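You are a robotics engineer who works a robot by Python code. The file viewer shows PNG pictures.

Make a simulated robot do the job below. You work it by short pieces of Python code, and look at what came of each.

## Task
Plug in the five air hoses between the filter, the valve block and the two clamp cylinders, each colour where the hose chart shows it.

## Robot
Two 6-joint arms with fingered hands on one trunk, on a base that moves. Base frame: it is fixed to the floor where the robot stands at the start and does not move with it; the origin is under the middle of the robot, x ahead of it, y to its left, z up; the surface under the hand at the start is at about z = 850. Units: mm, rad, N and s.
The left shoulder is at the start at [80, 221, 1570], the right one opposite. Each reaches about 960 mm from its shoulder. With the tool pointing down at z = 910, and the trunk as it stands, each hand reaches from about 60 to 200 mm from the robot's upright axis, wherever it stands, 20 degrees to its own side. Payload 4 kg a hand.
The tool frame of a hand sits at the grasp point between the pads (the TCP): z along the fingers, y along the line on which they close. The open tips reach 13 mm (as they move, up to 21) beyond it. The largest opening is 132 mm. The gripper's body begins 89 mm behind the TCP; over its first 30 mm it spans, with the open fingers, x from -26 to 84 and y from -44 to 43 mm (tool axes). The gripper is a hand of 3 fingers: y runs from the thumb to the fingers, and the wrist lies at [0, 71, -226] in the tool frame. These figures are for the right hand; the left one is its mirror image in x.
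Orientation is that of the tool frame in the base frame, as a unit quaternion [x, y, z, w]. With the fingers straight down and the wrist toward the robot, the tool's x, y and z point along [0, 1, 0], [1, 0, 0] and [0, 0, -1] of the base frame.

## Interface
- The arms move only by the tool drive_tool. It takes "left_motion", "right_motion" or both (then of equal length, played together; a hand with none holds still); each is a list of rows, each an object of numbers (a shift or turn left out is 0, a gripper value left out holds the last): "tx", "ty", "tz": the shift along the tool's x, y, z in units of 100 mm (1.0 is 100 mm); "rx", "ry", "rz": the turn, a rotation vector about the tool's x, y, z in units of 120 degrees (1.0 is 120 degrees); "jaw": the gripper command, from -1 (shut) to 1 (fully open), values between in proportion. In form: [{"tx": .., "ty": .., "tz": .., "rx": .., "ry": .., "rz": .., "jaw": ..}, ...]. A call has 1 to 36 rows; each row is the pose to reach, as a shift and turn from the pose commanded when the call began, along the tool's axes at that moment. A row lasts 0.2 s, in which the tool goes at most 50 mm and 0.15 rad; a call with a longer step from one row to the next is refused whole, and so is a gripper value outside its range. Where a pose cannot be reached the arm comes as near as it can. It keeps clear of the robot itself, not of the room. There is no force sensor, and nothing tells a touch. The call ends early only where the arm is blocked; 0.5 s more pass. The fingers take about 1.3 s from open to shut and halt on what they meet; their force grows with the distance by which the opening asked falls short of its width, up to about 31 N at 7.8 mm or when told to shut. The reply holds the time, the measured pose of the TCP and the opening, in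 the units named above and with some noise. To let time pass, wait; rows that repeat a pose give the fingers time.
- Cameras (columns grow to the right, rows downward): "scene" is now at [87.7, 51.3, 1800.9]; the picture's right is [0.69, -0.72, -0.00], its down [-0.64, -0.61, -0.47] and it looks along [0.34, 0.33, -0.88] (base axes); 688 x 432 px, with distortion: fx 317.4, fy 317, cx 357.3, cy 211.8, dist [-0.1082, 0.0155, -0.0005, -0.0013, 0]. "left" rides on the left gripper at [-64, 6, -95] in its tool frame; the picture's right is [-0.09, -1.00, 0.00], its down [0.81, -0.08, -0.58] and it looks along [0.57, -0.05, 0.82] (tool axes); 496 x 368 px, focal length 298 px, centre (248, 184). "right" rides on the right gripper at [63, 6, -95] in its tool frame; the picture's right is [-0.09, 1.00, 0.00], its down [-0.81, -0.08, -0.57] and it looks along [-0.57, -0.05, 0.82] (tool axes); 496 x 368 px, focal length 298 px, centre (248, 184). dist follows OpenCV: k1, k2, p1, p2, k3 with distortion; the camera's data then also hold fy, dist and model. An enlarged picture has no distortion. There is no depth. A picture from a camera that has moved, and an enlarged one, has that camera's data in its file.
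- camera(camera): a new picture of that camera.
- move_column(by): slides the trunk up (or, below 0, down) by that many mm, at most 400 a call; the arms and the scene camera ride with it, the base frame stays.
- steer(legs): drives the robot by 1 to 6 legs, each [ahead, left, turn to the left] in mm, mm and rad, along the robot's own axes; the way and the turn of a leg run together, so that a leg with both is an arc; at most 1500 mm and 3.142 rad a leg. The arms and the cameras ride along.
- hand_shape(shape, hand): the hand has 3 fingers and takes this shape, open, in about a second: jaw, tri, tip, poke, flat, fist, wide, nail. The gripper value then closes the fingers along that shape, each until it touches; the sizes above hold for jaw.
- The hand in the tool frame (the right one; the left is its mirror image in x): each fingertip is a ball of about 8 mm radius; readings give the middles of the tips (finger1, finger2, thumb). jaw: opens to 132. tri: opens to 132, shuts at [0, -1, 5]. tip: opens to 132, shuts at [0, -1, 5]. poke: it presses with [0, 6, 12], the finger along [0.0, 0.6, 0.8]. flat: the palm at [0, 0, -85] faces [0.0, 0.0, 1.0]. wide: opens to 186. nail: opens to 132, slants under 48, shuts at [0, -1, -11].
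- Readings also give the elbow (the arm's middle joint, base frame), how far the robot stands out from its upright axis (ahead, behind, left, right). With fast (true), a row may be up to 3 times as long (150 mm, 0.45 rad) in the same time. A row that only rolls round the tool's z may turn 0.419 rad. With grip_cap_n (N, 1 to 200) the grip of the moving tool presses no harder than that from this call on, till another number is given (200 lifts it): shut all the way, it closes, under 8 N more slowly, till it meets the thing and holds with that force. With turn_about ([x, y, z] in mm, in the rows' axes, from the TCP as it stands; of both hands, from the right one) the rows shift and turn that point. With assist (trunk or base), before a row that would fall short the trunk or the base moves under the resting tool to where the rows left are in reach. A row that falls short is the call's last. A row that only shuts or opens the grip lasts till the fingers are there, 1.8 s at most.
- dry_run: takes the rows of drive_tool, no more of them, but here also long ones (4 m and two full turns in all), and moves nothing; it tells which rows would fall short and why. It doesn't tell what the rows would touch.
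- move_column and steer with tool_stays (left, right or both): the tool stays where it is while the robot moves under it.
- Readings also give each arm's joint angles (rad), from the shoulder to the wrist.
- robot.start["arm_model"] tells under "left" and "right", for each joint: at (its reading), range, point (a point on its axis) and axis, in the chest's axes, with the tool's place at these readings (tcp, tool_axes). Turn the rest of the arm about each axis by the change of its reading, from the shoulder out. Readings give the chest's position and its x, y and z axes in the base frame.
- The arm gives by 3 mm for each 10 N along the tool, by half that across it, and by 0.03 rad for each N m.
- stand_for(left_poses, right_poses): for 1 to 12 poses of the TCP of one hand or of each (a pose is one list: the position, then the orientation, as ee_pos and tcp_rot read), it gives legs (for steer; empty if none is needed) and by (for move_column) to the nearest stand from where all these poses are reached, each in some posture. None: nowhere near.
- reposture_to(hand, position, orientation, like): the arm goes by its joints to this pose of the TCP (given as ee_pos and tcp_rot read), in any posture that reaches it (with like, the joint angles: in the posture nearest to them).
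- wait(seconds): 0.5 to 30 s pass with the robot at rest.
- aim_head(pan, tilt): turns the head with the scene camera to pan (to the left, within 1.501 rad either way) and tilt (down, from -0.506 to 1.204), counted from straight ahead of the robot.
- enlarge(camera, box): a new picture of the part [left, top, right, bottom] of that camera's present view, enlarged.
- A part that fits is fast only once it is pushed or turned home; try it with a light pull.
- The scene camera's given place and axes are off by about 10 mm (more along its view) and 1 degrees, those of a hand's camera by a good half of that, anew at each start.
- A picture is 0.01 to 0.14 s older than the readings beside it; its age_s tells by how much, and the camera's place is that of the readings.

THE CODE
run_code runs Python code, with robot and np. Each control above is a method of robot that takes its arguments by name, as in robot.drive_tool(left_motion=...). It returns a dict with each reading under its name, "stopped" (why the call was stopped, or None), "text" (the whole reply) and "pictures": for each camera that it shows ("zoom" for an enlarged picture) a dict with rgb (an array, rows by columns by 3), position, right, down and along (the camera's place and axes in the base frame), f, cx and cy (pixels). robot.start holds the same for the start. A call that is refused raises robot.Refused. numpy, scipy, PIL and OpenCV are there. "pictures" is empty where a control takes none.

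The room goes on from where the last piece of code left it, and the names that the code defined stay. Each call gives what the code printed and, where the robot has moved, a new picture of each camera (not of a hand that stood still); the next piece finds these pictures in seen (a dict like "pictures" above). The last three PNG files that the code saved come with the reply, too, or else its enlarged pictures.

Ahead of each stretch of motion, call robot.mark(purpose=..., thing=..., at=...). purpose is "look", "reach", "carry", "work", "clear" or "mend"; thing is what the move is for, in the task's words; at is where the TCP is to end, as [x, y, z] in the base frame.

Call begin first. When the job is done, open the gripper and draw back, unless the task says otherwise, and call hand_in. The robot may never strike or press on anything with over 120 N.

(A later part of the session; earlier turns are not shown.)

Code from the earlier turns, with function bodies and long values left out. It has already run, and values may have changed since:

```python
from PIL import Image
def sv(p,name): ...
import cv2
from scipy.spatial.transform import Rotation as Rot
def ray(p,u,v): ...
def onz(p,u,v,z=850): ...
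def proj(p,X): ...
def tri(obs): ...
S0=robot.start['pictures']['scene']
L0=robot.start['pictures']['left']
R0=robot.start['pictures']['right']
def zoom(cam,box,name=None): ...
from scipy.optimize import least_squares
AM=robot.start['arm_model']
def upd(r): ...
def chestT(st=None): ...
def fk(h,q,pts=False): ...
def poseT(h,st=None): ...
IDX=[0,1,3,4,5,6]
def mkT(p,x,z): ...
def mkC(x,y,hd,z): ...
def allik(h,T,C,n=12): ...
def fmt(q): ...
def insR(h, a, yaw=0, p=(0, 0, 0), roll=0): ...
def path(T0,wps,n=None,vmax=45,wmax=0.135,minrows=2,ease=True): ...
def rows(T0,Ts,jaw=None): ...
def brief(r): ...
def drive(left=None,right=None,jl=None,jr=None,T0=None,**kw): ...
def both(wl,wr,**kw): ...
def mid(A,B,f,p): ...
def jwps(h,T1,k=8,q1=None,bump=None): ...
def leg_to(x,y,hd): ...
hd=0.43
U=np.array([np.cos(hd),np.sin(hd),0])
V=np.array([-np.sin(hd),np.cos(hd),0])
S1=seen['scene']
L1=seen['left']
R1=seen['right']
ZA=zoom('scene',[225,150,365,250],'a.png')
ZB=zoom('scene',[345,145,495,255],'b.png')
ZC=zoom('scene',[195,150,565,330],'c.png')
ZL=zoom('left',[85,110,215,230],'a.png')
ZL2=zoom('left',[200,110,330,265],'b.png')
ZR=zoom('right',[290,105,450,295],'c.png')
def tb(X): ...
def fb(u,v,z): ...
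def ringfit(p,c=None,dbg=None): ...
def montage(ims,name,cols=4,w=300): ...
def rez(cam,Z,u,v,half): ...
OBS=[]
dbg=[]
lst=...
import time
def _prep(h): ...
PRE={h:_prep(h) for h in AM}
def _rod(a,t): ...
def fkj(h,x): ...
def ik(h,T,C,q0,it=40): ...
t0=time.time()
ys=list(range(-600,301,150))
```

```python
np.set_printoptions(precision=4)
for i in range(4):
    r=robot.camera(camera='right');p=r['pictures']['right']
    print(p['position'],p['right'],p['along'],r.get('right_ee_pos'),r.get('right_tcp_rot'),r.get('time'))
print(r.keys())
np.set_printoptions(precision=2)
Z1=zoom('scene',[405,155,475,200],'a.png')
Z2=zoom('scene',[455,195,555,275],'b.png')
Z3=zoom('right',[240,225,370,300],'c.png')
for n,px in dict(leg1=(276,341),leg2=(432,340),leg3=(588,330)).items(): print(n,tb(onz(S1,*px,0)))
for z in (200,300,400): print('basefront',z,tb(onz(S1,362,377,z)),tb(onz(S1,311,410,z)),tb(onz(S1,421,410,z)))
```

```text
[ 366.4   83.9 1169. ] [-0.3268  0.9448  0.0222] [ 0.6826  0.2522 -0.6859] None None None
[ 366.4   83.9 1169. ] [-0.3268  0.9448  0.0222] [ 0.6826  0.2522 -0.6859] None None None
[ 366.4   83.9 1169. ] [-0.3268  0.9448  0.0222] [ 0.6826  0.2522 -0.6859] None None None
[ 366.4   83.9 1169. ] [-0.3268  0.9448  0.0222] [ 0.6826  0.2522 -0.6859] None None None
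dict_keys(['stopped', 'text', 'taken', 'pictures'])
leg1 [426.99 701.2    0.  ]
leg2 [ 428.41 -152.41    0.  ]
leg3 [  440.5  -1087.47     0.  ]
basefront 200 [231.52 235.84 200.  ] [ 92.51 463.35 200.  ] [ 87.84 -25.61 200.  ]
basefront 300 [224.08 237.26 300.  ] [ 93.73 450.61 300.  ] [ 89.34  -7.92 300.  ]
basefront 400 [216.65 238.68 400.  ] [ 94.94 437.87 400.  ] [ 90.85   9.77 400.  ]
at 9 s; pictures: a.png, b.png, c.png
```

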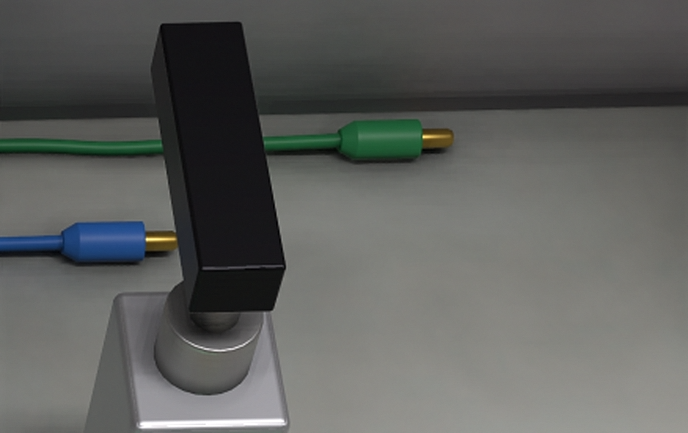

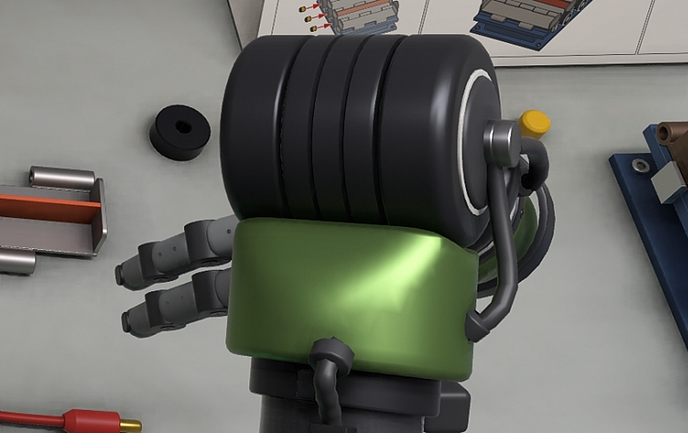

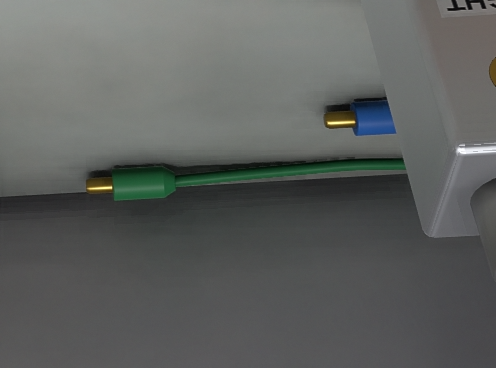

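```python
import os
print(os.listdir('.'))
def nop(p): return {k:v for k,v in p.items() if k!='rgb'}
PZ={}
lst=[('scene','yE2',(422,254)),('scene','rE2',(461,275)),('scene','kE1',(397,292)),('scene','kE2',(543,286)),('scene','bE1',(243,182)),('scene','gE1',(276,173)),('scene','gE2',(443,169)),('scene','bE2',(417,180)),
('right','yE2',(389,93)),('right','rE2',(282,27)),('right','gE2',(274,262)),('left','yE1',(371,27)),('left','rE1',(251,79)),('left','gE1',(228,247)),('left','bE1',(291,239)),('right','bE2',(335,245))]
ims=[]
for cam,n,(u,v) in lst:
    hf=12 if cam=='scene' else 24
    p=zoom(cam,[u-hf*1.4,v-hf,u+hf*1.4,v+hf]);PZ[('1',cam,n)]=p;ims.append(p['rgb'])
montage(ims,'a.png',4,344)
```

```text
['now.json', '.link', '.new', 'a.png', '.mark', 'c.png', '.shown', 'printed.txt', 'pics', 'b.png']
at 9 s; pictures: a.png
```

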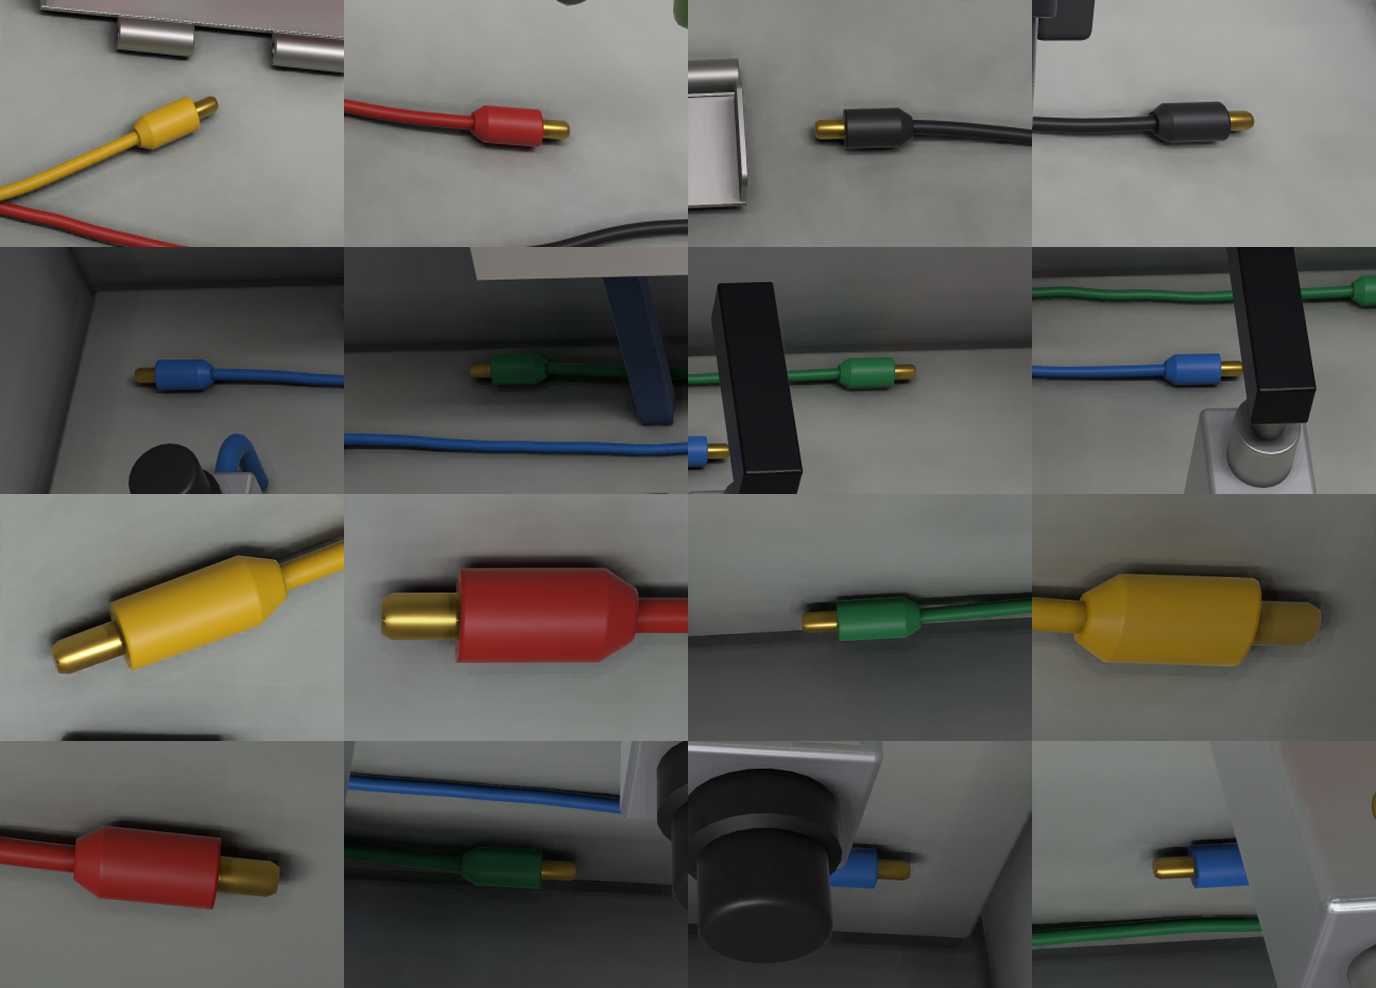

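```python
from scipy.ndimage import map_coordinates
def projN(p,X):
    X=np.asarray(X,float)-p['position'];z=X@p['along']
    return np.stack([p['cx']+p['f']*(X@p['right'])/z,p['cy']+p['f']*(X@p['down'])/z],-1)
DIM=dict(R=8,L=28,Lt=35,rt=4.5,Ls=15,rs=4)
def plugpts(c,d,dim=None):
    # c: centre of the body's front face, d: unit direction of the stem
    m=dim or DIM
    a=np.cross(d,[0,0,1.]);a/=np.linalg.norm(a);b=np.cross(d,a)
    t=np.linspace(0,2*np.pi,48,endpoint=False);ring=np.outer(np.cos(t),a)+np.outer(np.sin(t),b)
    body=np.vstack([c-s*d+r*ring for s,r in((0,m['R']),(m['L'],m['R']),(m['Lt'],m['rt']))])
    stem=np.vstack([c-s*d+r*ring for s,r in((0,m['rs']),(-m['Ls']+2,m['rs']),(-m['Ls'],m['rs']-1.2))])
    return body,stem
def likeness(rgb,col):
    im=cv2.GaussianBlur(np.asarray(rgb).astype(np.float32),(0,0),1.0);R,G,B=im[...,0],im[...,1],im[...,2]
    if col=='y': return (R+G)/2-B
    if col=='r': return R-G
    if col=='g': return (G-(R+B)/2)*1.5
    if col=='b': return B-R
    if col=='k': return -(R+G+B)/3*.7
    if col=='s': return np.minimum(R,G)-B
def dirv(yaw,pit): return np.array([np.cos(yaw)*np.cos(pit),np.sin(yaw)*np.cos(pit),np.sin(pit)])
def contour(p,c,d,dim=None,step=6):
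    P=plugpts(c,d,dim);uv=[projN(p,x) for x in P]
    H=[cv2.convexHull(x.astype(np.float32),returnPoints=False).ravel() for x in uv]
    hose=cv2.convexHull(projN(p,np.array([c-s*d+o for s in (33,50) for o in 4.2*np.vstack([np.eye(3),-np.eye(3)])])).astype(np.float32))
    out=[]
    for k in(0,1):
        h=H[k];oth=uv[1-k][H[1-k]].astype(np.float32);cen=uv[k].mean(0);acc=0
        for i,j in zip(h,np.roll(h,-1)):
            e=uv[k][j]-uv[k][i];l=np.linalg.norm(e)
            if l<1e-6: continue
            n=np.array([e[1],-e[0]])/l
            if n@(uv[k][i]-cen)<0:n=-n
            while acc<l:
                f=acc/l;x=uv[k][i]+f*e;acc+=step
                if cv2.pointPolygonTest(oth,(float(x[0]),float(x[1])),True)>-2 or cv2.pointPolygonTest(hose,(float(x[0]),float(x[1])),False)>0: continue
                out.append((k,i,j,f,x[0],x[1],n[0],n[1]))
            acc-=l
    return np.array(out)
def edges(F,ct,rng,minG=1.0):
    t=np.arange(-rng-2,rng+2.1,1.0);uv=ct[:,4:6];n=ct[:,6:8]
    X=uv[:,None,:]+t[None,:,None]*n[:,None,:]
    vals=np.where((ct[:,0]==0)[:,None],map_coordinates(F[0],[X[...,1],X[...,0]],order=1,mode='nearest'),map_coordinates(F[1],[X[...,1],X[...,0]],order=1,mode='nearest'))
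    g=(vals[:,:-2]-vals[:,2:])/2;tt=t[1:-1]
    i=np.clip(np.argmax(g*np.exp(-.5*(tt/(1.2*rng))**2),1),1,len(tt)-2);r=np.arange(len(g))
    a,b,c=g[r,i-1],g[r,i],g[r,i+1];den=a-2*b+c
    off=tt[i]+np.clip(np.where(den<-1e-6,.5*(a-c)/np.minimum(den,-1e-6),0),-1,1)
    H,W=F[0].shape
    ok=(b>minG)&(uv[:,0]>3)&(uv[:,0]<W-3)&(uv[:,1]>3)&(uv[:,1]<H-3)
    return uv+off[:,None]*n,ok
def fitplug(pics,col,c,d,prior=None,rngs=(2.5,2,1.2,.8,.5,.4),fitdim=False,usestem=True):
    # prior(c,d)-> residual list
    Fs=[(likeness(p['rgb'],col),likeness(p['rgb'],'s')) for p in pics]
    x=np.r_[c,np.arctan2(d[1],d[0]),np.arcsin(d[2])];keys=['L','Lt','rt','Ls','rs']
    if fitdim:x=np.r_[x,[DIM[k] for k in keys]]
    def dim(x): return dict(DIM,**dict(zip(keys,x[5:])))
    for rg in rngs:
        data=[]
        for p,F in zip(pics,Fs):
            sc=p['f']/((x[:3]-p['position'])@p['along'])
            ct=contour(p,x[:3],dirv(*x[3:5]),dim(x),step=max(2,sc*.8))
            if not usestem: ct=ct[ct[:,0]==0]
            e,ok=edges(F,ct,max(2,int(rg*sc)));data.append((p,ct[ok],e[ok],sc))
        def f(x):
            P=np.vstack(plugpts(x[:3],dirv(*x[3:5]),dim(x)));res=[]
            for p,ct,e,sc in data:
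                uv=projN(p,P);o=(ct[:,0]*144).astype(int)
                m=uv[o+ct[:,1].astype(int)]*(1-ct[:,3:4])+uv[o+ct[:,2].astype(int)]*ct[:,3:4]
                res.append(((m-e)*ct[:,6:8]).sum(1)/sc/(rg*.3))
            if prior: res.append(np.array(prior(x[:3],dirv(*x[3:5]))))
            return np.concatenate(res)
        n=sum(len(a[1]) for a in data)
        def g(x):
            r=f(x);r[:n]=np.sign(r[:n])*np.sqrt(np.log1p(r[:n]**2));return r
        x=least_squares(g,x,x_scale=np.r_[1,1,1,.03,.03,np.ones(len(x)-5)],max_nfev=15).x
    r=f(x)[:n]*rg*.3
    return dict(c=x[:3],d=dirv(*x[3:5]),dim=dim(x),med=float(np.median(np.abs(r))),inl=float(np.mean(np.abs(r)<.2)),n=n)
def overlay(p,c,d,dim=None):
    im=np.asarray(p['rgb']).astype(np.uint8).copy()
    for x in plugpts(c,d,dim):
        cv2.polylines(im,[np.round(cv2.convexHull(projN(p,x).astype(np.float32))*8).astype(np.int32)],True,(255,0,255),1,cv2.LINE_AA,3)
    return im
def flat(z,sz=.05,sp=.003): return lambda c,d:[(c[2]-z)/sz,d[2]/sp]
# rough front-face centre and rear point, in montage pixels
init={('scene','yE2'):((195,110),(138,137)),('scene','rE2'):((541,128),(473,122)),('scene','kE1'):((846,128),(912,128)),('scene','kE2'):((1226,120),(1154,123)),
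('scene','bE1'):((157,375),(213,375)),('scene','gE1'):((493,369),(548,369)),('scene','gE2'):((893,373),(838,374)),('scene','bE2'):((1220,369),(1166,370)),
('right','yE2'):((122,636),(283,577)),('right','rE2'):((460,615),(638,615)),('right','gE2'):((839,620),(920,616)),('left','yE1'):((1250,622),(1082,616)),('left','rE1'):((217,873),(77,858)),('left','gE1'):((542,869),(462,866)),('left','bE1'):((876,868),(792,866)),('right','bE2'):((1193,866),(1285,862))}
FIT={};ims=[]
for i,(cam,n,_) in enumerate(lst):
    p=PZ[('1',cam,n)];H,W=p['rgb'].shape[:2]
    pts=[onz(p,(u-344*(i%4))*W/344,(v-247*(i//4))*H/247,858) for u,v in init[(cam,n)]]
    d=pts[0]-pts[1];d/=np.linalg.norm(d)
    big=(cam,n) in[('right','rE2'),('right','yE2'),('left','rE1')]
    f=fitplug([p],n[0],pts[0],d,flat(858,30 if big else .05),fitdim=big);FIT[('1',cam,n)]=f
    print(cam,n,tb(f['c']),round(np.degrees(np.arctan2(f['d']@V,f['d']@U)),1),round(f['med'],3),round(f['inl'],2),{k:round(float(v),2) for k,v in f['dim'].items()} if big else '')
    ims.append(overlay(p,f['c'],f['d'],f['dim']))
montage(ims,'a.png',4,344)
```

```text
scene yE2 [557.01  29.98 858.  ] -68.7 0.139 0.55 
scene rE2 [473.38 -85.48 857.99] -94.1 0.25 0.43 
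scene kE1 [420.87 141.12 858.  ] 91.0 0.122 0.77 
scene kE2 [ 431.25 -348.4   858.  ] -86.2 0.338 0.33 
scene bE1 [851.75 700.1  858.  ] 89.2 0.562 0.39 
scene gE1 [898.31 584.18 857.99] 89.9 0.332 0.35 
scene gE2 [ 914.65 -100.67  857.99] -87.5 0.292 0.44 
scene bE2 [861.25  18.92 857.99] -88.4 0.403 0.4 
right yE2 [556.62  59.83 873.51] -70.9 0.022 0.93 {'R': 8.0, 'L': 25.12, 'Lt': 31.08, 'rt': 4.63, 'Ls': 15.45, 'rs': 3.89}
right rE2 [472.49 -57.85 870.09] -95.8 0.012 0.96 {'R': 8.0, 'L': 25.83, 'Lt': 31.67, 'rt': 4.56, 'Ls': 15.01, 'rs': 3.98}
right gE2 [944.23 -79.66 858.01] -91.5 0.317 0.45 
left yE1 [467.78 722.59 857.99] 93.5 0.18 0.51 
left rE1 [539.34 615.39 845.88] 89.0 0.014 0.95 {'R': 8.0, 'L': 29.94, 'Lt': 0.53, 'rt': 7.97, 'Ls': 13.76, 'rs': 3.91}
left gE1 [887.74 600.08 857.99] 93.4 0.499 0.25 
left bE1 [846.41 713.42 857.99] 85.7 0.315 0.38 
right bE2 [892.71  47.48 858.01] -93.9 0.115 0.6
at 9 s; pictures: a.png
```

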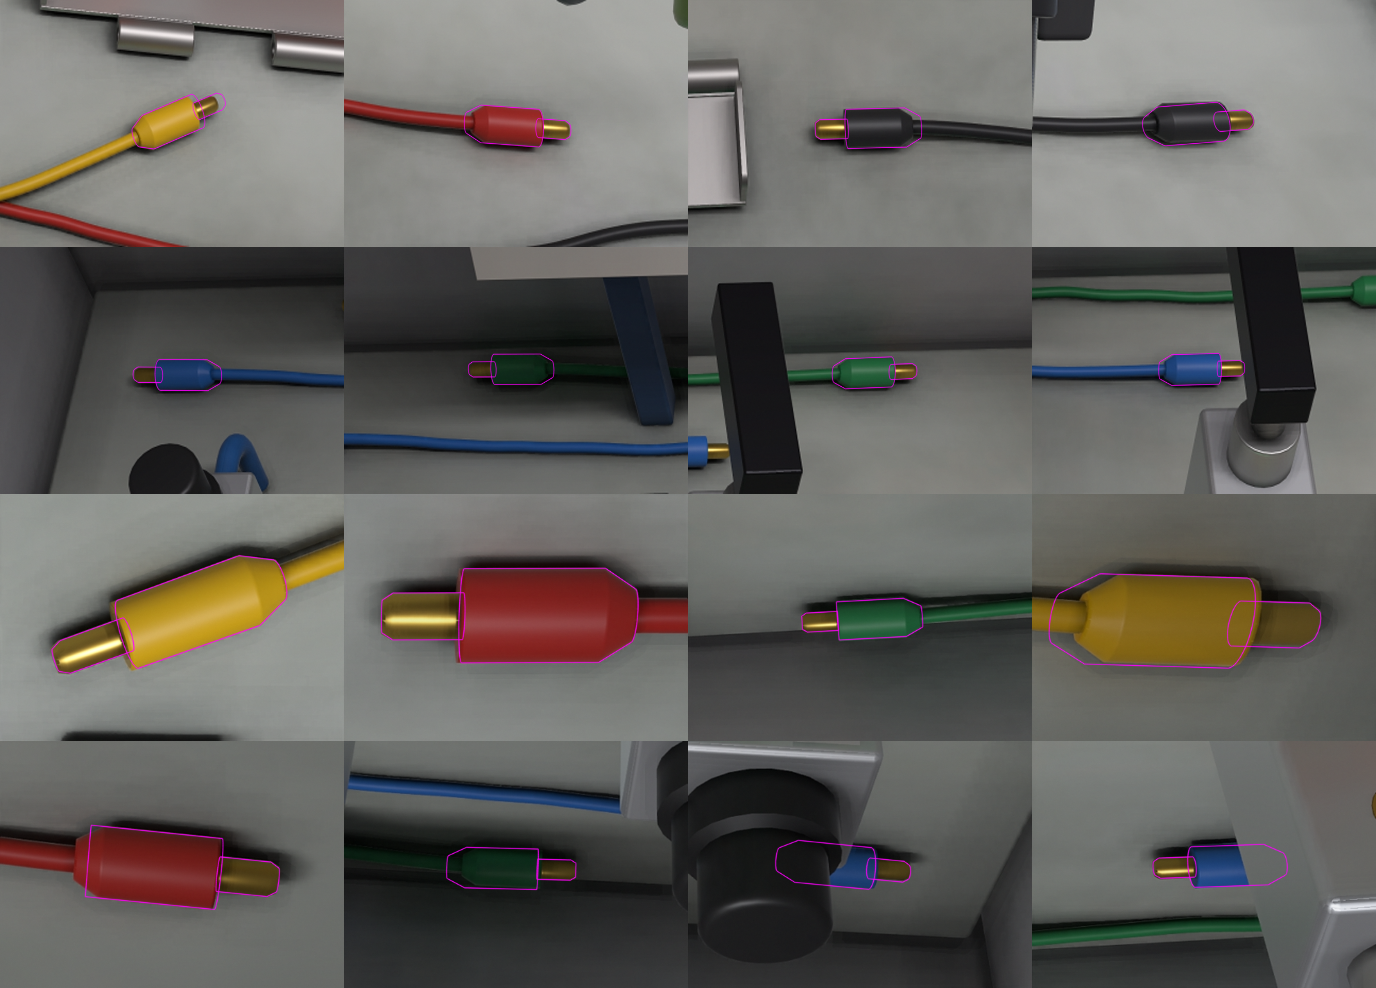

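```python
DIM.update(L=26.3,Lt=32.3,rt=4.5,Ls=14.2,rs=4)
for i,(cam,n,_) in enumerate(lst):
    p=PZ[('1',cam,n)];H,W=p['rgb'].shape[:2]
    pts=[onz(p,(u-344*(i%4))*W/344,(v-247*(i//4))*H/247,{'right':871,'left':849,'scene':858}[cam]) for u,v in init[(cam,n)]]
    d=pts[0]-pts[1];d/=np.linalg.norm(d)
    big=(cam,n) in[('right','rE2'),('right','yE2'),('left','rE1'),('left','yE1')]
    if big:
        f=fitplug([p],n[0],pts[0],d,flat(pts[0][2],30),fitdim=True,rngs=(1.2,1,.8,.5,.4));print({k:round(float(v),2) for k,v in f['dim'].items()})
    f=fitplug([p],n[0],pts[0],d,flat(pts[0][2],30 if big else .05),rngs=(1.5,1.2,.8,.5,.4));FIT[('1',cam,n)]=f
    print(cam,n,tb(f['c']),round(np.degrees(np.arctan2(f['d']@V,f['d']@U)),1),round(f['med'],3),round(f['inl'],2))
# earlier enlargements with their camera data
print(sorted(os.listdir('pics'))[:16])
im=Image.open('pics/'+sorted(os.listdir('pics'))[4]);print(im.info)
```

```text
scene yE2 [556.07  32.87 857.99] -67.9 0.23 0.44
scene rE2 [473.29 -85.59 857.99] -94.5 0.107 0.69
scene kE1 [420.85 142.18 857.99] 91.1 0.104 0.71
scene kE2 [ 431.54 -349.24  857.99] -89.2 0.176 0.61
scene bE1 [851.7  700.14 857.99] 89.3 0.275 0.44
scene gE1 [898.29 584.28 857.99] 89.8 0.284 0.34
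scene gE2 [ 914.48 -100.86  857.99] -88.2 0.205 0.49
scene bE2 [861.19  18.87 857.99] -88.7 0.143 0.52
{'R': 8.0, 'L': 26.22, 'Lt': 32.17, 'rt': 4.65, 'Ls': 14.36, 'rs': 3.89}
right yE2 [556.99  58.72 873.59] -70.7 0.04 0.95
{'R': 8.0, 'L': 25.83, 'Lt': 31.67, 'rt': 4.56, 'Ls': 15.01, 'rs': 3.98}
right rE2 [472.06 -58.64 871.1 ] -95.8 0.036 0.99
right gE2 [920.08 -79.47 871.03] -91.2 0.114 0.75
{'R': 8.0, 'L': 26.23, 'Lt': 32.37, 'rt': 4.45, 'Ls': 14.36, 'rs': 3.85}
left yE1 [470.56 727.95 847.96] 93.5 0.022 0.94
{'R': 8.0, 'L': 26.35, 'Lt': 32.49, 'rt': 4.47, 'Ls': 14.29, 'rs': 3.91}
left rE1 [538.98 614.8  846.56] 89.0 0.025 1.0
left gE1 [902.79 601.68 848.98] 87.9 0.296 0.35
left bE1 [860.23 718.17 848.99] 87.3 0.136 0.63
right bE2 [870.64  42.24 871.01] -91.9 0.082 0.69
['000_left.json', '000_left.png', '000_right.json', '000_right.png', '000_scene.json', '000_scene.png', '001_left.json', '001_left.png', '001_right.json', '001_right.png', '001_scene.json', '001_scene.png', '002_zoom.json', '002_zoom.png', '003_zoom.json', '003_zoom.png']
Traceback (most recent call last):
  File "code17", line 14, in <module>
    im=Image.open('pics/'+sorted(os.listdir('pics'))[4]);print(im.info)
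PIL.UnidentifiedImageError: cannot identify image file 'pics/000_scene.json'
at 9 s; pictures: none, as the robot has not moved
```

```python
import json
def load(n):
    j=json.load(open('pics/'+n+'.json'));p={k:(np.array(v) if isinstance(v,list) else v) for k,v in j.items()};p['rgb']=np.array(Image.open('pics/'+n+'.png').convert('RGB'));return p
print(open('pics/004_zoom.json').read()[:600])
ZsB=load('003_zoom');ZsC=load('004_zoom');Zl0=load('005_zoom');Zr0=load('006_zoom');Zs0r=load('007_zoom')
def addplug(cam,view,n,p,a,b,z,big=False,col=None):
    pts=[onz(p,*a,z),onz(p,*b,z)];d=pts[0]-pts[1];d/=np.linalg.norm(d)
    f=fitplug([p],col or n[0],pts[0],d,flat(z,30 if big else .05),rngs=(1.5,1.2,.8,.5,.4));FIT[(view,cam,n)]=f;PZ[(view,cam,n)]=p
    print(cam,n,tb(f['c']),round(np.degrees(np.arctan2(f['d']@V,f['d']@U)),1),round(f['med'],3),round(f['inl'],2));return overlay(p,f['c'],f['d'])
ims=[addplug('left','0','gE2',Zl0,(142,70),(162,130),850,True),addplug('left','0','bE2',Zl0,(301,289),(316,343),850,True),
addplug('right','0','kE2',Zr0,(257,262),(160,155),868,True),addplug('scene','0','rE2',Zs0r,(378,232),(252,184),858),
addplug('scene','0','kE1',ZsC,(175,238),(200,245),858),addplug('right','0','rE2',R0,(135,14),(118,-20),868)]
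montage(ims,'a.png',3,440)
def blob(p,u,v,rad):
    # centre of a bright screw head on a dark plate
    g=np.asarray(p['rgb']).astype(np.float32).mean(2);g=cv2.GaussianBlur(g,(0,0),.7)
    for it in range(3):
        yy,xx=np.mgrid[:g.shape[0],:g.shape[1]];m=np.hypot(xx-u,yy-v)<rad
        lo=np.percentile(g[m],15);hi=np.percentile(g[m],90);b=((g>lo+.35*(hi-lo))&m).astype(np.uint8)
        cs,_=cv2.findContours(b,cv2.RETR_EXTERNAL,cv2.CHAIN_APPROX_NONE);k=cv2.convexHull(max(cs,key=cv2.contourArea));M=cv2.moments(k);u,v=M['m10']/M['m00'],M['m01']/M['m00']
    return u,v
SC=[('scene','1',ZA,11,dict(Fr_b=(218,261),Fr_f=(211,298),Vl_f=(275,297),Vr_b=(574,254),Vr_f=(573,290))),
('scene','1',ZB,10,dict(Ll_b=(132,250),Ll_f=(132,283),Lr_b=(219,248),Lr_f=(222,280),Rl_b=(294,246),Rl_f=(298,279),Rr_f=(386,277))),
('left','1',ZL,14,dict(Vl_f=(426,204),Vl_b=(427,250))),('left','1',ZL2,11,dict(Fr_f=(196,163),Fr_b=(193,199),Fl_f=(327,172))),
('right','1',ZR,10,dict(Rr_f=(168,160),Rr_b=(163,191),Rl_f=(278,153),Lr_f=(375,146),Lr_b=(358,179))),
('left','0',L0,10,dict(Rr_b=(389,188))),
('scene','0',ZsB,8,dict(Fr_b=(78,159),Fr_f=(65,182),Vr_b=(319,223),Vr_f=(309,249)))]
for cam,view,p,rad,dd in SC:
    for n,(u,v) in dd.items():
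        uv=blob(p,u,v,rad);OBS.append(dict(cam=cam,view=view+cam,name='s'+n,p=nop(p),uv=uv));print(n,np.round(np.array(uv)-[u,v],1),end=';')
for n,uv in dict(P=(124,187),A=(159,196),B=(194,206),C=(230,215),D=(267,225),Lu=(397,232)).items():
    sub=dict(rgb=cv2.resize(ZsB['rgb'][uv[1]-14:uv[1]+14,uv[0]-14:uv[0]+14],None,fx=6,fy=6,interpolation=cv2.INTER_CUBIC));e=ringfit(sub)
    c=(np.array(e[0])+.5)/6-.5+np.array(uv)-14;print(n,c-uv,end=';');OBS.append(dict(cam='scene',view='0scene',name=n,p=nop(ZsB),uv=tuple(c)))
```

```text
{"position": [87.7, 51.3, 1800.9], "right": [0.694, -0.72, -0.0017], "down": [-0.6362, -0.6121, -0.4696], "along": [0.3371, 0.327, -0.8829], "f": 878.0, "cx": 188.7, "cy": 119.4, "age_s": 0.032}
left gE2 [924.91 -81.5  831.72] -90.0 0.061 0.76
left bE2 [870.47  40.69 833.6 ] -90.7 0.111 0.81
right kE2 [ 425.25 -329.88  870.34] -89.5 0.083 0.88
scene rE2 [478.18 -81.51 857.99] -94.2 0.12 0.64
scene kE1 [425.24 144.95 858.  ] 92.2 0.237 0.37
right rE2 [473.7  -65.04 868.  ] -97.8 0.115 0.6
Fr_b [-1.5 -0.2];Fr_f [-0.9 -0.6];Vl_f [ 0.  -0.7];Vr_b [-1.1 -0.5];Vr_f [-0.   0.2];Ll_b [-0.7 -1.5];Ll_f [ 0.5 -1. ];Lr_b [-1.1 -1.3];Lr_f [-1.6  0.1];Rl_b [-0.6 -0.6];Rl_f [-0.6 -0.5];Rr_f [-0.2 -0.1];Vl_f [-0.2 -0.8];Vl_b [-0.3  0.2];Fr_f [-0.4 -0.5];Fr_b [-1.7  2.2];Fl_f [-0.  -0.4];Rr_f [-0.6 -0.1];Rr_b [0.3 5. ];Rl_f [-0.9 -1.1];Lr_f [-0.8 -0.9];Lr_b [0.7 9.9];Rr_b [ 0.1 -0. ];Fr_b [-0.4 -1. ];Fr_f [-1.5 -0.5];Vr_b [-0.4 -0.6];Vr_f [-1.4 -1.1];P [-0.04 -0.59];A [-0.08 -0.1 ];B [ 0.36 -0.62];C [0.2  0.02];D [-1.21 -4.34];Lu [-0.28 -0.29];
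at 9 s; pictures: a.png
```

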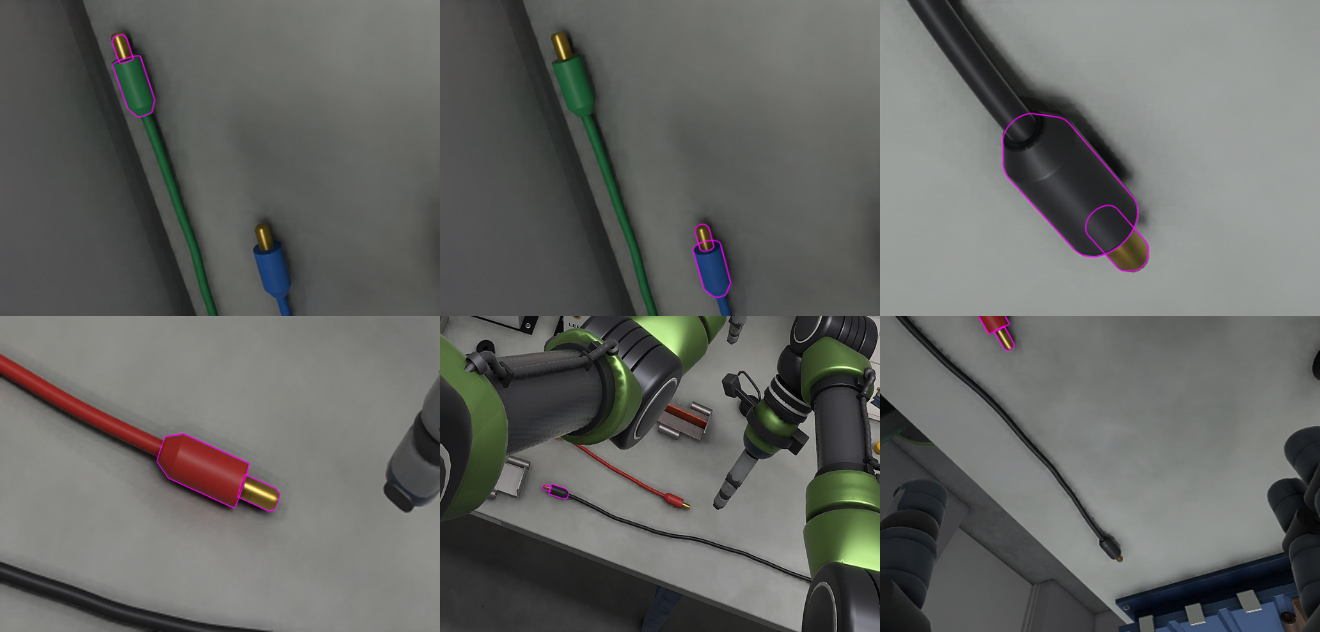

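```python
OBS=[o for o in OBS if not((o['view'],o['name']) in[('1right','sRr_b'),('1right','sLr_b'),('0scene','D'),('1left','sFr_b')])]
OBS=[o for o in OBS if not o['name'].startswith('p')]
for (view,cam,n),f in FIT.items():
    if (view,cam,n) in[('1','scene','yE2'),('0','scene','kE1'),('0','left','bE2'),('1','left','gE1')]: sg=.6
    else: sg=.2
    p=PZ[(view,cam,n)];c=f['c']
    o=dict(cam=cam,view=view+cam,name='p'+n,p=nop(p),uv=tuple(projN(p,c)),sg=sg)
    if cam!='scene' and f['inl']>.85: o['dist']=np.linalg.norm(c-p['position'])
    OBS.append(o)
CAL={c:np.zeros(6) for c in('scene','left','right')}
def camR(p):
    M=np.array([p['right'],p['down'],p['along']]).T;u,s,vt=np.linalg.svd(M);return u@vt
def corr(p,cam,cal=None):
    x=(cal or CAL)[cam];R=camR(p);q=dict(p);q['position']=p['position']+R@x[:3]
    R2=R@cv2.Rodrigues(np.array(x[3:6]))[0];q['right'],q['down'],q['along']=R2.T;return q
PT={};ZT=850.
def BA(extra=None,verbose=True,vs=(.15,.0004)):
    global ZT
    names=sorted({o['name'] for o in OBS});views=sorted({o['view'] for o in OBS});cams=['scene','left','right']
    for n in names:
        if n not in PT:
            o=[o for o in OBS if o['name']==n][0];PT[n]=onz(corr(o['p'],o['cam']),*o['uv'],858 if n[0] in 'ps' else 900)
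    x0=np.r_[np.concatenate([CAL[c] for c in cams]),ZT,855,np.concatenate([PT[n] for n in names]),np.zeros(6*len(views))]
    Rs=np.array([camR(o['p']) for o in OBS]);Ps=np.array([o['p']['position'] for o in OBS])
    xy=np.array([[(o['uv'][0]-o['p']['cx'])/o['p']['f'],(o['uv'][1]-o['p']['cy'])/o['p']['f']] for o in OBS])
    ci=np.array([cams.index(o['cam']) for o in OBS]);ni=np.array([names.index(o['name']) for o in OBS]);vi=np.array([views.index(o['view']) for o in OBS])
    sg=np.array([o.get('sg',.2) for o in OBS])/300
    di=np.array([i for i,o in enumerate(OBS) if 'dist' in o],int);dd=np.array([OBS[i]['dist'] for i in di])
    N=len(names)
    def unpack(x): return x[:18].reshape(3,6),x[18],x[19],x[20:20+3*N].reshape(N,3),x[20+3*N:].reshape(-1,6)
    def f(x,raw=False):
        K,zt,zs,X,W=unpack(x);k=K[ci]+W[vi]
        c=np.einsum('nji,nj->ni',Rs,X[ni]-Ps)-k[:,:3];c=Rot.from_rotvec(k[:,3:]).inv().apply(c)
        e=(c[:,:2]/c[:,2:]-xy)
        if raw:return e*c[:,2:],np.linalg.norm(c[di],axis=1)-dd
        e=e/sg[:,None];e=np.sign(e)*np.sqrt(8*np.log1p(e**2/8))
        r=[e.ravel(),(np.linalg.norm(c[di],axis=1)-dd)/(dd*.012),(K/np.array([[7,7,12,.012,.012,.012],[4,4,8,.008,.008,.008],[4,4,8,.008,.008,.008]])).ravel(),[(zt-850)/8,(zs-zt-5.5)/2],(W/np.array([vs[0]]*3+[vs[1]]*3)).ravel()]
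        P=dict(zip(names,X))
        r.append([(P[n][2]-zt-8)/.3 for n in names if n[0]=='p']);r.append([(P[n][2]-zs)/.2 for n in names if n[0]=='s'])
        r.append([(P[a][2]-P['B'][2])/.1 for a in 'PACD'])
        for a,b,c_ in('PAB','ABC','BCD'): r.append((P[a]+P[c_]-2*P[b])/.1)
        r.append((P['Lu']-P['Ll'])[:2]/.1);r.append((P['Ru']-P['Rl'])[:2]/.1);r.append([(P['Lu']-P['Ru'])[2]/.1,(P['Ll']-P['Rl'])[2]/.1])
        if extra: r.append(extra(P,dict(zip(cams,K)),zt))
        return np.concatenate([np.asarray(a,float).ravel() for a in r])
    xs=np.r_[np.tile([1,1,1,.003,.003,.003],3),np.ones(2+3*N),np.tile([1,1,1,.003,.003,.003],len(views))]
    s=least_squares(f,x0,x_scale=xs,max_nfev=60)
    K,ZT,zs,X,W=unpack(s.x);sd=np.sqrt(np.diag(np.linalg.pinv(s.jac.T@s.jac)));sK,szt,_,sX,_=unpack(sd)
    for c,k in zip(cams,K):CAL[c]=k.copy()
    PT.update(dict(zip(names,X.copy())));e,de=f(s.x,True)
    print('cost',round(s.cost,1),'n',len(s.fun)-len(s.x),'zt',round(ZT,2),round(szt,2),'zs',round(zs,1))
    for c,k,k2 in zip(cams,K,sK):print(c,k[:3],k[3:]*1000,'sd',k2[:3],k2[3:]*1000)
    if verbose:
        for n,x_,s_ in zip(names,X,sX):
            if n[0]!='s' or verbose==2:print(n,tb(x_),s_.round(1))
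    print('worst',[(OBS[i]['view'],OBS[i]['name'],e[i].round(1).tolist()) for i in np.argsort(-np.linalg.norm(e,axis=1))[:5]],'dist',de)
    return dict(zip(views,W))
W=BA()
```

```text
cost 18.5 n 78 zt 851.4 3.15 zs 860.2
scene [-4.73 -5.81  3.92] [ -2.16 -10.2   18.8 ] sd [3.21 3.26 2.22] [2.96 2.79 1.59]
left [-1.24  3.6  -9.52] [-9.8  -0.43  4.7 ] sd [2.   2.05 2.8 ] [3.77 4.15 2.79]
right [-1.79 -6.13 11.72] [10.78 -5.81 -9.02] sd [1.01 2.18 2.27] [2.66 2.82 2.18]
A [686.44 471.27 902.85] [1.1 1.4 3.2]
B [686.29 429.33 902.85] [1.1 1.4 3.2]
C [686.15 387.39 902.85] [1.1 1.3 3.2]
D [686.01 345.44 902.85] [1.1 1.3 3.2]
F [686.48 649.03 908.54] [2.  2.2 3.6]
Ll [685.77 199.52 892.74] [1.  1.  3.2]
Lu [685.77 199.53 953.03] [1.  1.  3.1]
P [686.58 513.22 902.85] [1.1 1.5 3.2]
Rl [685.7   49.15 892.75] [0.8 0.8 3.2]
Ru [685.7   49.15 953.03] [0.8 0.8 3.1]
pbE1 [865.59 717.77 859.39] [1.5 2.2 3.2]
pbE2 [858.15  35.37 859.34] [1.1 0.8 3.2]
pgE1 [909.21 599.69 859.39] [1.6 1.9 3.2]
pgE2 [907.39 -82.78 859.44] [1.3 0.6 3.2]
pkE1 [423.52 162.02 859.41] [0.9 1.1 3.2]
pkE2 [ 426.13 -321.86  859.37] [0.5 0.9 3.2]
prE1 [536.81 613.86 859.39] [0.9 1.7 3.2]
prE2 [471.92 -63.31 859.43] [0.4 0.5 3.2]
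pyE1 [469.55 727.05 859.4 ] [1.1 2.  3.2]
pyE2 [556.22  53.55 859.41] [0.5 0.8 3.2]
worst [('1scene', 'pyE2', [-1.3, -0.2]), ('1scene', 'F', [-1.1, -0.6]), ('0left', 'pbE2', [0.1, 1.1]), ('1scene', 'sFr_f', [0.6, 0.4]), ('1scene', 'sVl_f', [0.7, 0.1])] dist [-2.31 -2.36 -0.88 -2.23 -8.59]
at 9 s; pictures: none, as the robot has not moved
```

```python
def cs(p): return corr(p,'scene')
def cl(p): return corr(p,'left')
def cr(p): return corr(p,'right')
def onu(p,u,v,uu):
    o,d=ray(p,u,v);return o+d*(uu-o@U)/(d@U)
def onv(p,u,v,vv):
    o,d=ray(p,u,v);return o+d*(vv-o@V)/(d@V)
zt=851
print('table left edge',tb(onz(cs(ZA),72,93,zt)),tb(onz(cs(ZA),33,243,zt)),tb(onz(cl(L1),314,254,zt)),tb(onz(cl(L1),437,0,zt)))
print('back edge',tb(onz(cs(ZB),500,86,zt)),'wall band',tb(onz(cs(ZB),500,80,zt)),'L0',tb(onz(cl(Zl0),92,0,zt)),tb(onz(cl(Zl0),71,0,zt)),tb(onz(cl(Zl0),222,365,zt)),tb(onz(cl(Zl0),200,365,zt)))
print('front edge',tb(onz(cs(ZC),100,356,zt)),tb(onz(cs(ZC),500,350,zt)))
for n,px in dict(kn1=(316,388),kn1r=(360,392),kn2=(452,398),c1=(266,367),c2=(505,389),b1=(272,312),b2=(498,328),roller=(562,300)).items():print('orange',n,tb(onz(cs(ZB),*px,zt+4)))
for n,px in dict(kn=(221,402),kn2=(374,398),b1=(180,328),b2=(326,322),roller=(495,378),leg=(360,131)).items():print('lefttray',n,tb(onz(cs(ZA),*px,zt+4)))
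for n,px in dict(a=(220,297),b=(334,293),c=(243,333),d=(312,330),e=(335,323),standc=(512,84),stand2=(538,154)).items():print('frontplate',n,tb(onz(cs(ZC),*px,zt+4)))
print('wing top',tri([(cs(ZA),371,322),(cl(ZL),229,170)]),tb(tri([(cs(ZA),371,322),(cl(ZL),229,170)])[0]))
print('wing top',tb(tri([(cs(ZB),272,306),(cr(ZR),350,126)])[0]))
print('cyl top',tb(onu(cs(ZB),361,213,686)),'valve top',tb(onu(cs(ZA),410,252,686)),'filter top',tb(onu(cs(ZA),130,259,686)))
for a,b in(((357,151),(392,328)),((391,150),(367,350))):
    X,e=tri([(cs(ZB),*a),(cr(R1),*b)]);print('clamp',tb(X),e)
print('clamp front top v=49',tb(onv(cr(R1),376,349,49)),'rear bottom',tb(onv(cr(R1),396,297,49)))
for n,a,b in(('chart bl',(268,160),(200,313)),):
    X,e=tri([(cs(S1),*a),(cl(L1),*b)]);print(n,tb(X),e)
for n,a,b in(('bl',(268,160),(281,101)),('br',(396,157),(396,127)),('tl',(249,69),(272,9)),('tr',(401,65),(418,28)),('belt tl',(504,125),(517,121)),('belt tr',(620,126),(653,159)),('belt br',(601,206),(601,240))):
    X,e=tri([(cs(S1),*a),(cs(S0),*b)]);print(n,tb(X),e)
```

```text
table left edge [930.92 771.44 851.  ] [764.3  771.46 851.  ] [929.93 776.38 851.  ] [442.63 776.71 851.  ]
back edge [ 928.08 -141.38  851.  ] wall band [ 936.03 -142.91  851.  ] L0 [ 928.87 -117.08  851.  ] [ 941.11 -119.46  851.  ] [927.39  92.72 851.  ] [943.18  94.15 851.  ]
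front edge [350.37 608.43 851.  ] [347.28 -59.66 851.  ]
orange kn1 [590.    83.68 855.  ]
orange kn1r [585.25  46.23 855.  ]
orange kn2 [577.65 -31.81 855.  ]
orange c1 [611.46 125.05 855.  ]
orange c2 [585.13 -78.76 855.  ]
orange b1 [666.87 114.7  855.  ]
orange b2 [645.34 -84.24 855.  ]
orange roller [ 672.67 -147.03  855.  ]
lefttray kn [605.43 585.66 855.  ]
lefttray kn2 [606.03 464.13 855.  ]
lefttray b1 [674.16 629.18 855.  ]
lefttray b2 [676.78 509.35 855.  ]
lefttray roller [621.54 368.61 855.  ]
lefttray leg [875.14 498.55 855.  ]
frontplate a [446.45 412.2  855.  ]
frontplate b [449.44 211.48 855.  ]
frontplate c [382.76 369.3  855.  ]
frontplate d [385.49 252.05 855.  ]
frontplate e [396.59 212.42 855.  ]
frontplate standc [ 915.25 -203.77  855.  ]
frontplate stand2 [ 730.53 -215.46  855.  ]
wing top (array([405.67, 699.46, 883.7 ]), [1.3, 1.3]) [660.32 466.67 883.7 ]
wing top [655.42 119.17 882.59]
cyl top [686.    52.96 981.25] valve top [686.   427.97 942.86] filter top [686.   644.36 941.9 ]
clamp [ 713.53   52.77 1042.4 ] [12.7, 12.7]
clamp [ 702.21   24.58 1061.92] [19.4, 19.4]
clamp front top v=49 [ 817.31   49.   1043.27] rear bottom [ 694.11   49.   1026.32]
chart bl [ 823.49  558.73 1024.46] [5.0, 5.0]
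bl [ 846.48  572.49 1001.23] [1.3, 1.3]
br [ 819.36  141.32 1030.81] [0.5, 0.5]
tl [ 910.3   560.07 1306.9 ] [1.6, 1.6]
tr [ 945.15  135.68 1290.31] [6.1, 6.1]
belt tl [ 880.92 -208.96 1113.29] [2.2, 2.2]
belt tr [ 872.99 -621.5  1122.17] [0.8, 0.8]
belt br [ 664.84 -562.53  949.08] [0.5, 0.5]
at 9 s; pictures: none, as the robot has not moved
```

```python
Za=zoom('scene',[398,216,468,254],'a.png');Zb=zoom('right',[255,108,445,178],'b.png')
Zc=zoom('scene',[365,244,405,274],'c.png')
```

```text
at 9 s; pictures: a.png, b.png, c.png
```

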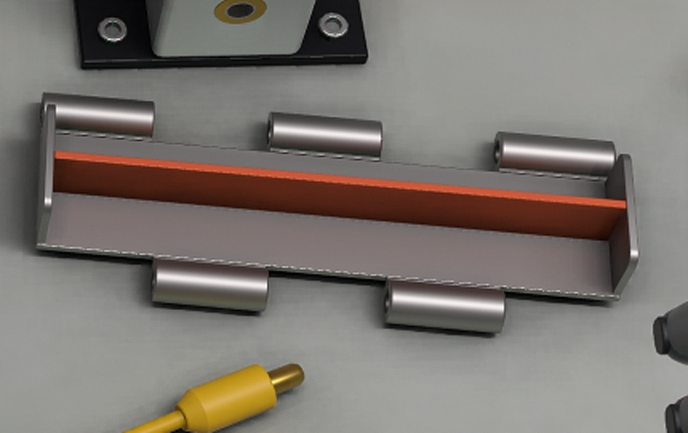

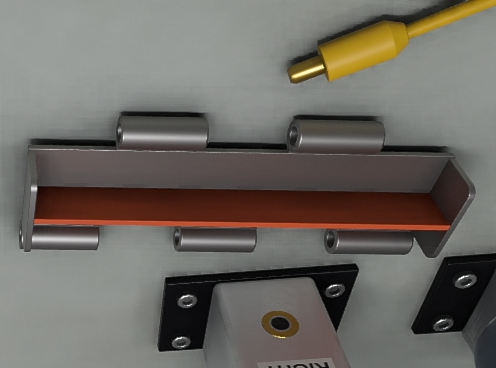

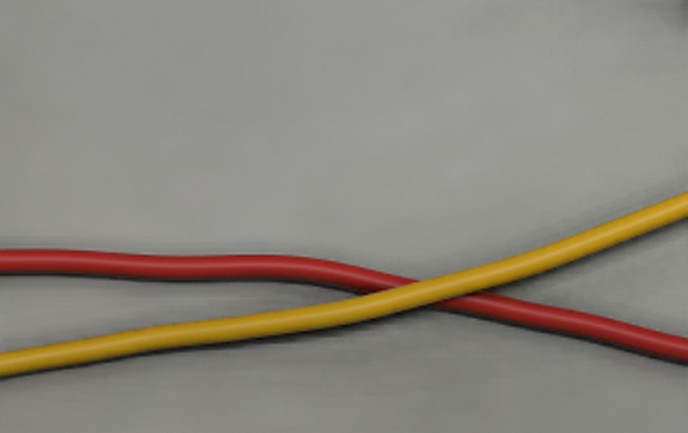

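```python
for a,b in(((55,159),(447,223)),((626,208),(36,219))):
    X,e=tri([(cs(Za),*a),(cr(Zb),*b)]);print('flight top',tb(X),e)
for a,b in(((55,191),(431,192)),((611,240),(38,187))):
    X,e=tri([(cs(Za),*a),(cr(Zb),*b)]);print('flight foot',tb(X),e)
print('knuckle front',[tb(onz(cs(Za),*p,857)) for p in((152,300),(266,307))])
def G(h,u,v,z,yawdeg,a=.1,roll=0): return insR(h,a,hd+np.radians(yawdeg),fb(u,v,z),roll)
def seed(h,T,C):
    Tc=np.linalg.inv(C)@T;s=1 if h=='right' else -1
    az=np.arctan2(s*Tc[1,3]+222,Tc[0,3]-75);x=-s*Tc[:3,0];psi=np.arctan2(s*x[1],x[0])
    return [-az,.3,0,1.2,-.6*np.cos(psi-az),-1.5,np.clip(-1.4-psi+az,-2.9,2.9)]
def test(stand,poses,zs=(1585,1540,1500,1450,1400)):
    for z in zs:
        g=fb(stand[0],stand[1],0);C=mkC(g[0],g[1],hd+(stand[2] if len(stand)>2 else 0),z);s=''
        for h,T in poses:
            q,e=ik(h,T,C,seed(h,T,C));s+='  %s el%.2f w%.2f r%.2f%s'%(h[0],q[3],q[5],q[6],'' if e<.5 else ' X%d'%e)
        print(stand,z,s)
poses=[('left',G('left',471,706,865,93.5)),('left',G('left',471,706,950,93.5)),('right',G('right',549,73.5,865,-70.7)),('right',G('right',549,73.5,950,-70.7)),('left',G('left',665,471,908,0)),('right',G('right',665,49,898,0))]
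test((120,360),poses,(1585,1550));test((80,330),poses,(1585,1550));test((120,300),poses,(1585,1550))
poses=[('left',G('left',536,593,865,89)),('left',G('left',536,593,950,89)),('right',G('right',474,-42,865,-96)),('right',G('right',474,-42,950,-96)),('left',G('left',665,387,908,0)),('right',G('right',665,49,958,0))]
test((120,360),poses,(1585,1550));test((80,330),poses,(1585,1550));test((120,300),poses,(1585,1550))
```

```text
flight top [631.61 118.58 883.89] [0.1, 0.1]
flight top [605.72 -72.6  887.59] [0.2, 0.2]
flight foot [628.14 117.2  865.96] [0.5, 0.5]
flight foot [601.76 -70.79 870.59] [0.6, 0.6]
knuckle front [array([589.9 ,  86.14, 857.  ]), array([586.28,  47.22, 857.  ])]
(120, 360) 1585   l el1.31 w-1.98 r-0.23  l el1.64 w-2.01 r-0.31 X92  r el1.13 w-1.91 r-0.36  r el1.48 w-2.01 r-0.47 X63  l el1.03 w-1.57 r-1.08  r el1.14 w-1.31 r-1.40
(120, 360) 1550   l el1.45 w-2.01 r-0.26 X31  l el1.77 w-2.01 r-0.35 X138  r el1.29 w-2.01 r-0.40 X5  r el1.60 w-2.01 r-0.52 X105  l el1.18 w-1.67 r-1.15  r el1.29 w-1.40 r-1.48
(80, 330) 1585   l el1.14 w-1.94 r-0.26  l el1.49 w-2.01 r-0.35 X79  r el0.95 w-1.88 r-0.28  r el1.33 w-2.01 r-0.38 X62  l el0.87 w-1.48 r-1.11  r el0.95 w-1.31 r-1.31
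(80, 330) 1550   l el1.29 w-2.01 r-0.29 X18  l el1.62 w-2.01 r-0.39 X123  r el1.13 w-2.01 r-0.32  r el1.46 w-2.01 r-0.42 X105  l el1.04 w-1.58 r-1.19  r el1.11 w-1.41 r-1.40
(120, 300) 1585   l el1.23 w-1.93 r-0.37  l el1.57 w-2.01 r-0.48 X67  r el1.13 w-1.95 r-0.22  r el1.48 w-2.01 r-0.30 X84  l el1.12 w-1.52 r-1.19  r el1.14 w-1.40 r-1.30
(120, 300) 1550   l el1.38 w-2.01 r-0.41 X10  l el1.69 w-2.01 r-0.53 X109  r el1.28 w-2.01 r-0.25 X21  r el1.61 w-2.01 r-0.34 X130  l el1.26 w-1.61 r-1.26  r el1.28 w-1.49 r-1.38
(120, 360) 1585   l el1.14 w-1.99 r0.04  l el1.50 w-2.01 r0.01 X107  r el1.23 w-1.94 r-0.32  r el1.56 w-2.01 r-0.42 X76  l el0.81 w-1.60 r-0.91  r el1.38 w-1.46 r-1.53
(120, 360) 1550   l el1.30 w-2.01 r0.03 X39  l el1.64 w-2.01 r-0.00 X157  r el1.37 w-2.01 r-0.36 X17  r el1.69 w-2.01 r-0.47 X119  l el0.99 w-1.71 r-0.99  r el1.49 w-1.54 r-1.60
(80, 330) 1585   l el0.96 w-1.94 r-0.03  l el1.35 w-2.01 r-0.07 X89  r el1.13 w-1.95 r-0.20  r el1.48 w-2.01 r-0.29 X86  l el0.63 w-1.49 r-0.93  r el1.21 w-1.47 r-1.45
(80, 330) 1550   l el1.14 w-2.01 r-0.04 X21  l el1.49 w-2.01 r-0.09 X138  r el1.29 w-2.01 r-0.24 X23  r el1.61 w-2.01 r-0.33 X132  l el0.86 w-1.62 r-1.03  r el1.33 w-1.55 r-1.52
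(120, 300) 1585   l el1.13 w-1.97 r-0.11  l el1.49 w-2.01 r-0.17 X95  r el1.30 w-1.99 r-0.17  r el1.64 w-2.01 r-0.24 X99  l el0.98 w-1.59 r-1.03  r el1.37 w-1.55 r-1.43
(120, 300) 1550   l el1.29 w-2.01 r-0.14 X30  l el1.62 w-2.01 r-0.21 X144  r el1.44 w-2.01 r-0.20 X36  r el1.77 w-2.01 r-0.28 X147  l el1.14 w-1.68 r-1.11  r el1.48 w-1.63 r-1.50
at 9 s; pictures: none, as the robot has not moved
```

```python
T0r=poseT('right',robot.start)
def toolray(p,T,u,v,y):
    o,d=ray(p,u,v);Ti=np.linalg.inv(T);o=Ti[:3,:3]@o+Ti[:3,3];d=Ti[:3,:3]@d;return o+d*(y-o[1])/d[1]
for n,px in dict(box1=(577,166),box2=(557,191),box3=(560,155),ringL=(480,135),ringR=(548,172),flL=(510,110),flR=(572,135),tip=(434,263),palmR=(525,188),palmL=(476,165)).items():
    print(n,[toolray(cs(ZsC),T0r,*px,y).round(0).tolist() for y in((-10,10,30) if n!='tip' else (-75,))])
Image.fromarray(ZsC['rgb'][:280,400:]).resize((864,840),Image.LANCZOS).save('a.png')
def margin(h,T,C):
    q,e=ik(h,T,C,seed(h,T,C));return (q[3],q[5],e)
for st in[(0,256),(30,280),(60,300),(40,250),(60,260)]:
    poses=[('left',G('left',471,706,865,93.5)),('left',G('left',471,706,895,93.5)),('right',G('right',549,73.5,865,-70.7)),('right',G('right',549,73.5,895,-70.7)),('left',G('left',665,471,908,0)),('right',G('right',665,49,898,0))]
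    test(st,poses,(1587,1571))
```

```text
box1 [[-44.0, -10.0, -162.0], [-44.0, 10.0, -131.0], [-45.0, 30.0, -101.0]]
box2 [[-45.0, -10.0, -113.0], [-46.0, 10.0, -80.0], [-46.0, 30.0, -47.0]]
box3 [[-28.0, -10.0, -161.0], [-28.0, 10.0, -130.0], [-28.0, 30.0, -100.0]]
ringL [[34.0, -10.0, -114.0], [37.0, 10.0, -81.0], [40.0, 30.0, -48.0]]
ringR [[-29.0, -10.0, -129.0], [-29.0, 10.0, -97.0], [-29.0, 30.0, -65.0]]
flL [[24.0, -10.0, -173.0], [26.0, 10.0, -143.0], [29.0, 30.0, -113.0]]
flR [[-26.0, -10.0, -193.0], [-26.0, 10.0, -164.0], [-25.0, 30.0, -135.0]]
tip [[-1.0, -75.0, 24.0]]
palmR [[-23.0, -10.0, -85.0], [-23.0, 10.0, -51.0], [-22.0, 30.0, -17.0]]
palmL [[23.0, -10.0, -67.0], [26.0, 10.0, -32.0], [28.0, 30.0, 3.0]]
(0, 256) 1587   l el0.45 w-1.68 r-0.26  l el0.75 w-1.85 r-0.32  r el0.27 w-1.65 r-0.09 X29  r el0.48 w-1.79 r-0.12  l el0.17 w-1.14 r-1.01 X18  r el0.62 w-1.31 r-1.17 X18
(0, 256) 1571   l el0.64 w-1.78 r-0.29  l el0.85 w-1.92 r-0.34  r el0.08 w-1.56 r-0.07 X3  r el0.64 w-1.89 r-0.14  l el0.26 w-1.19 r-1.06 X0  r el0.03 w-1.01 r-0.84 X8
(30, 280) 1587   l el0.80 w-1.82 r-0.29  l el0.98 w-1.94 r-0.33  r el0.55 w-1.75 r-0.15  r el0.80 w-1.91 r-0.18  l el0.54 w-1.30 r-1.09  r el0.50 w-1.23 r-1.12
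(30, 280) 1571   l el0.90 w-1.89 r-0.31  l el1.06 w-2.00 r-0.35  r el0.70 w-1.85 r-0.17  r el0.90 w-1.98 r-0.20  l el0.68 w-1.37 r-1.16  r el0.66 w-1.31 r-1.19
(60, 300) 1587   l el1.00 w-1.89 r-0.29  l el1.15 w-1.99 r-0.33  r el0.82 w-1.85 r-0.20  r el0.99 w-1.97 r-0.24  l el0.78 w-1.41 r-1.13  r el0.80 w-1.31 r-1.23
(60, 300) 1571   l el1.08 w-1.95 r-0.31  l el1.22 w-2.01 r-0.35 X13  r el0.92 w-1.92 r-0.22  r el1.07 w-2.01 r-0.25 X7  l el0.87 w-1.46 r-1.17  r el0.90 w-1.36 r-1.28
(40, 250) 1587   l el0.78 w-1.79 r-0.34  l el0.96 w-1.91 r-0.39  r el0.61 w-1.79 r-0.10  r el0.84 w-1.94 r-0.13  l el0.69 w-1.32 r-1.18  r el0.57 w-1.29 r-1.10
(40, 250) 1571   l el0.88 w-1.86 r-0.37  l el1.04 w-1.97 r-0.41  r el0.74 w-1.88 r-0.11  r el0.93 w-2.00 r-0.14  l el0.80 w-1.37 r-1.23  r el0.71 w-1.36 r-1.16
(60, 260) 1587   l el0.92 w-1.84 r-0.36  l el1.07 w-1.95 r-0.40  r el0.78 w-1.86 r-0.12  r el0.97 w-1.98 r-0.15  l el0.83 w-1.38 r-1.20  r el0.77 w-1.35 r-1.17
(60, 260) 1571   l el1.00 w-1.90 r-0.38  l el1.15 w-2.00 r-0.42  r el0.89 w-1.93 r-0.14  r el1.05 w-2.01 r-0.16 X11  l el0.92 w-1.42 r-1.24  r el0.87 w-1.40 r-1.21
at 9 s; pictures: a.png
```

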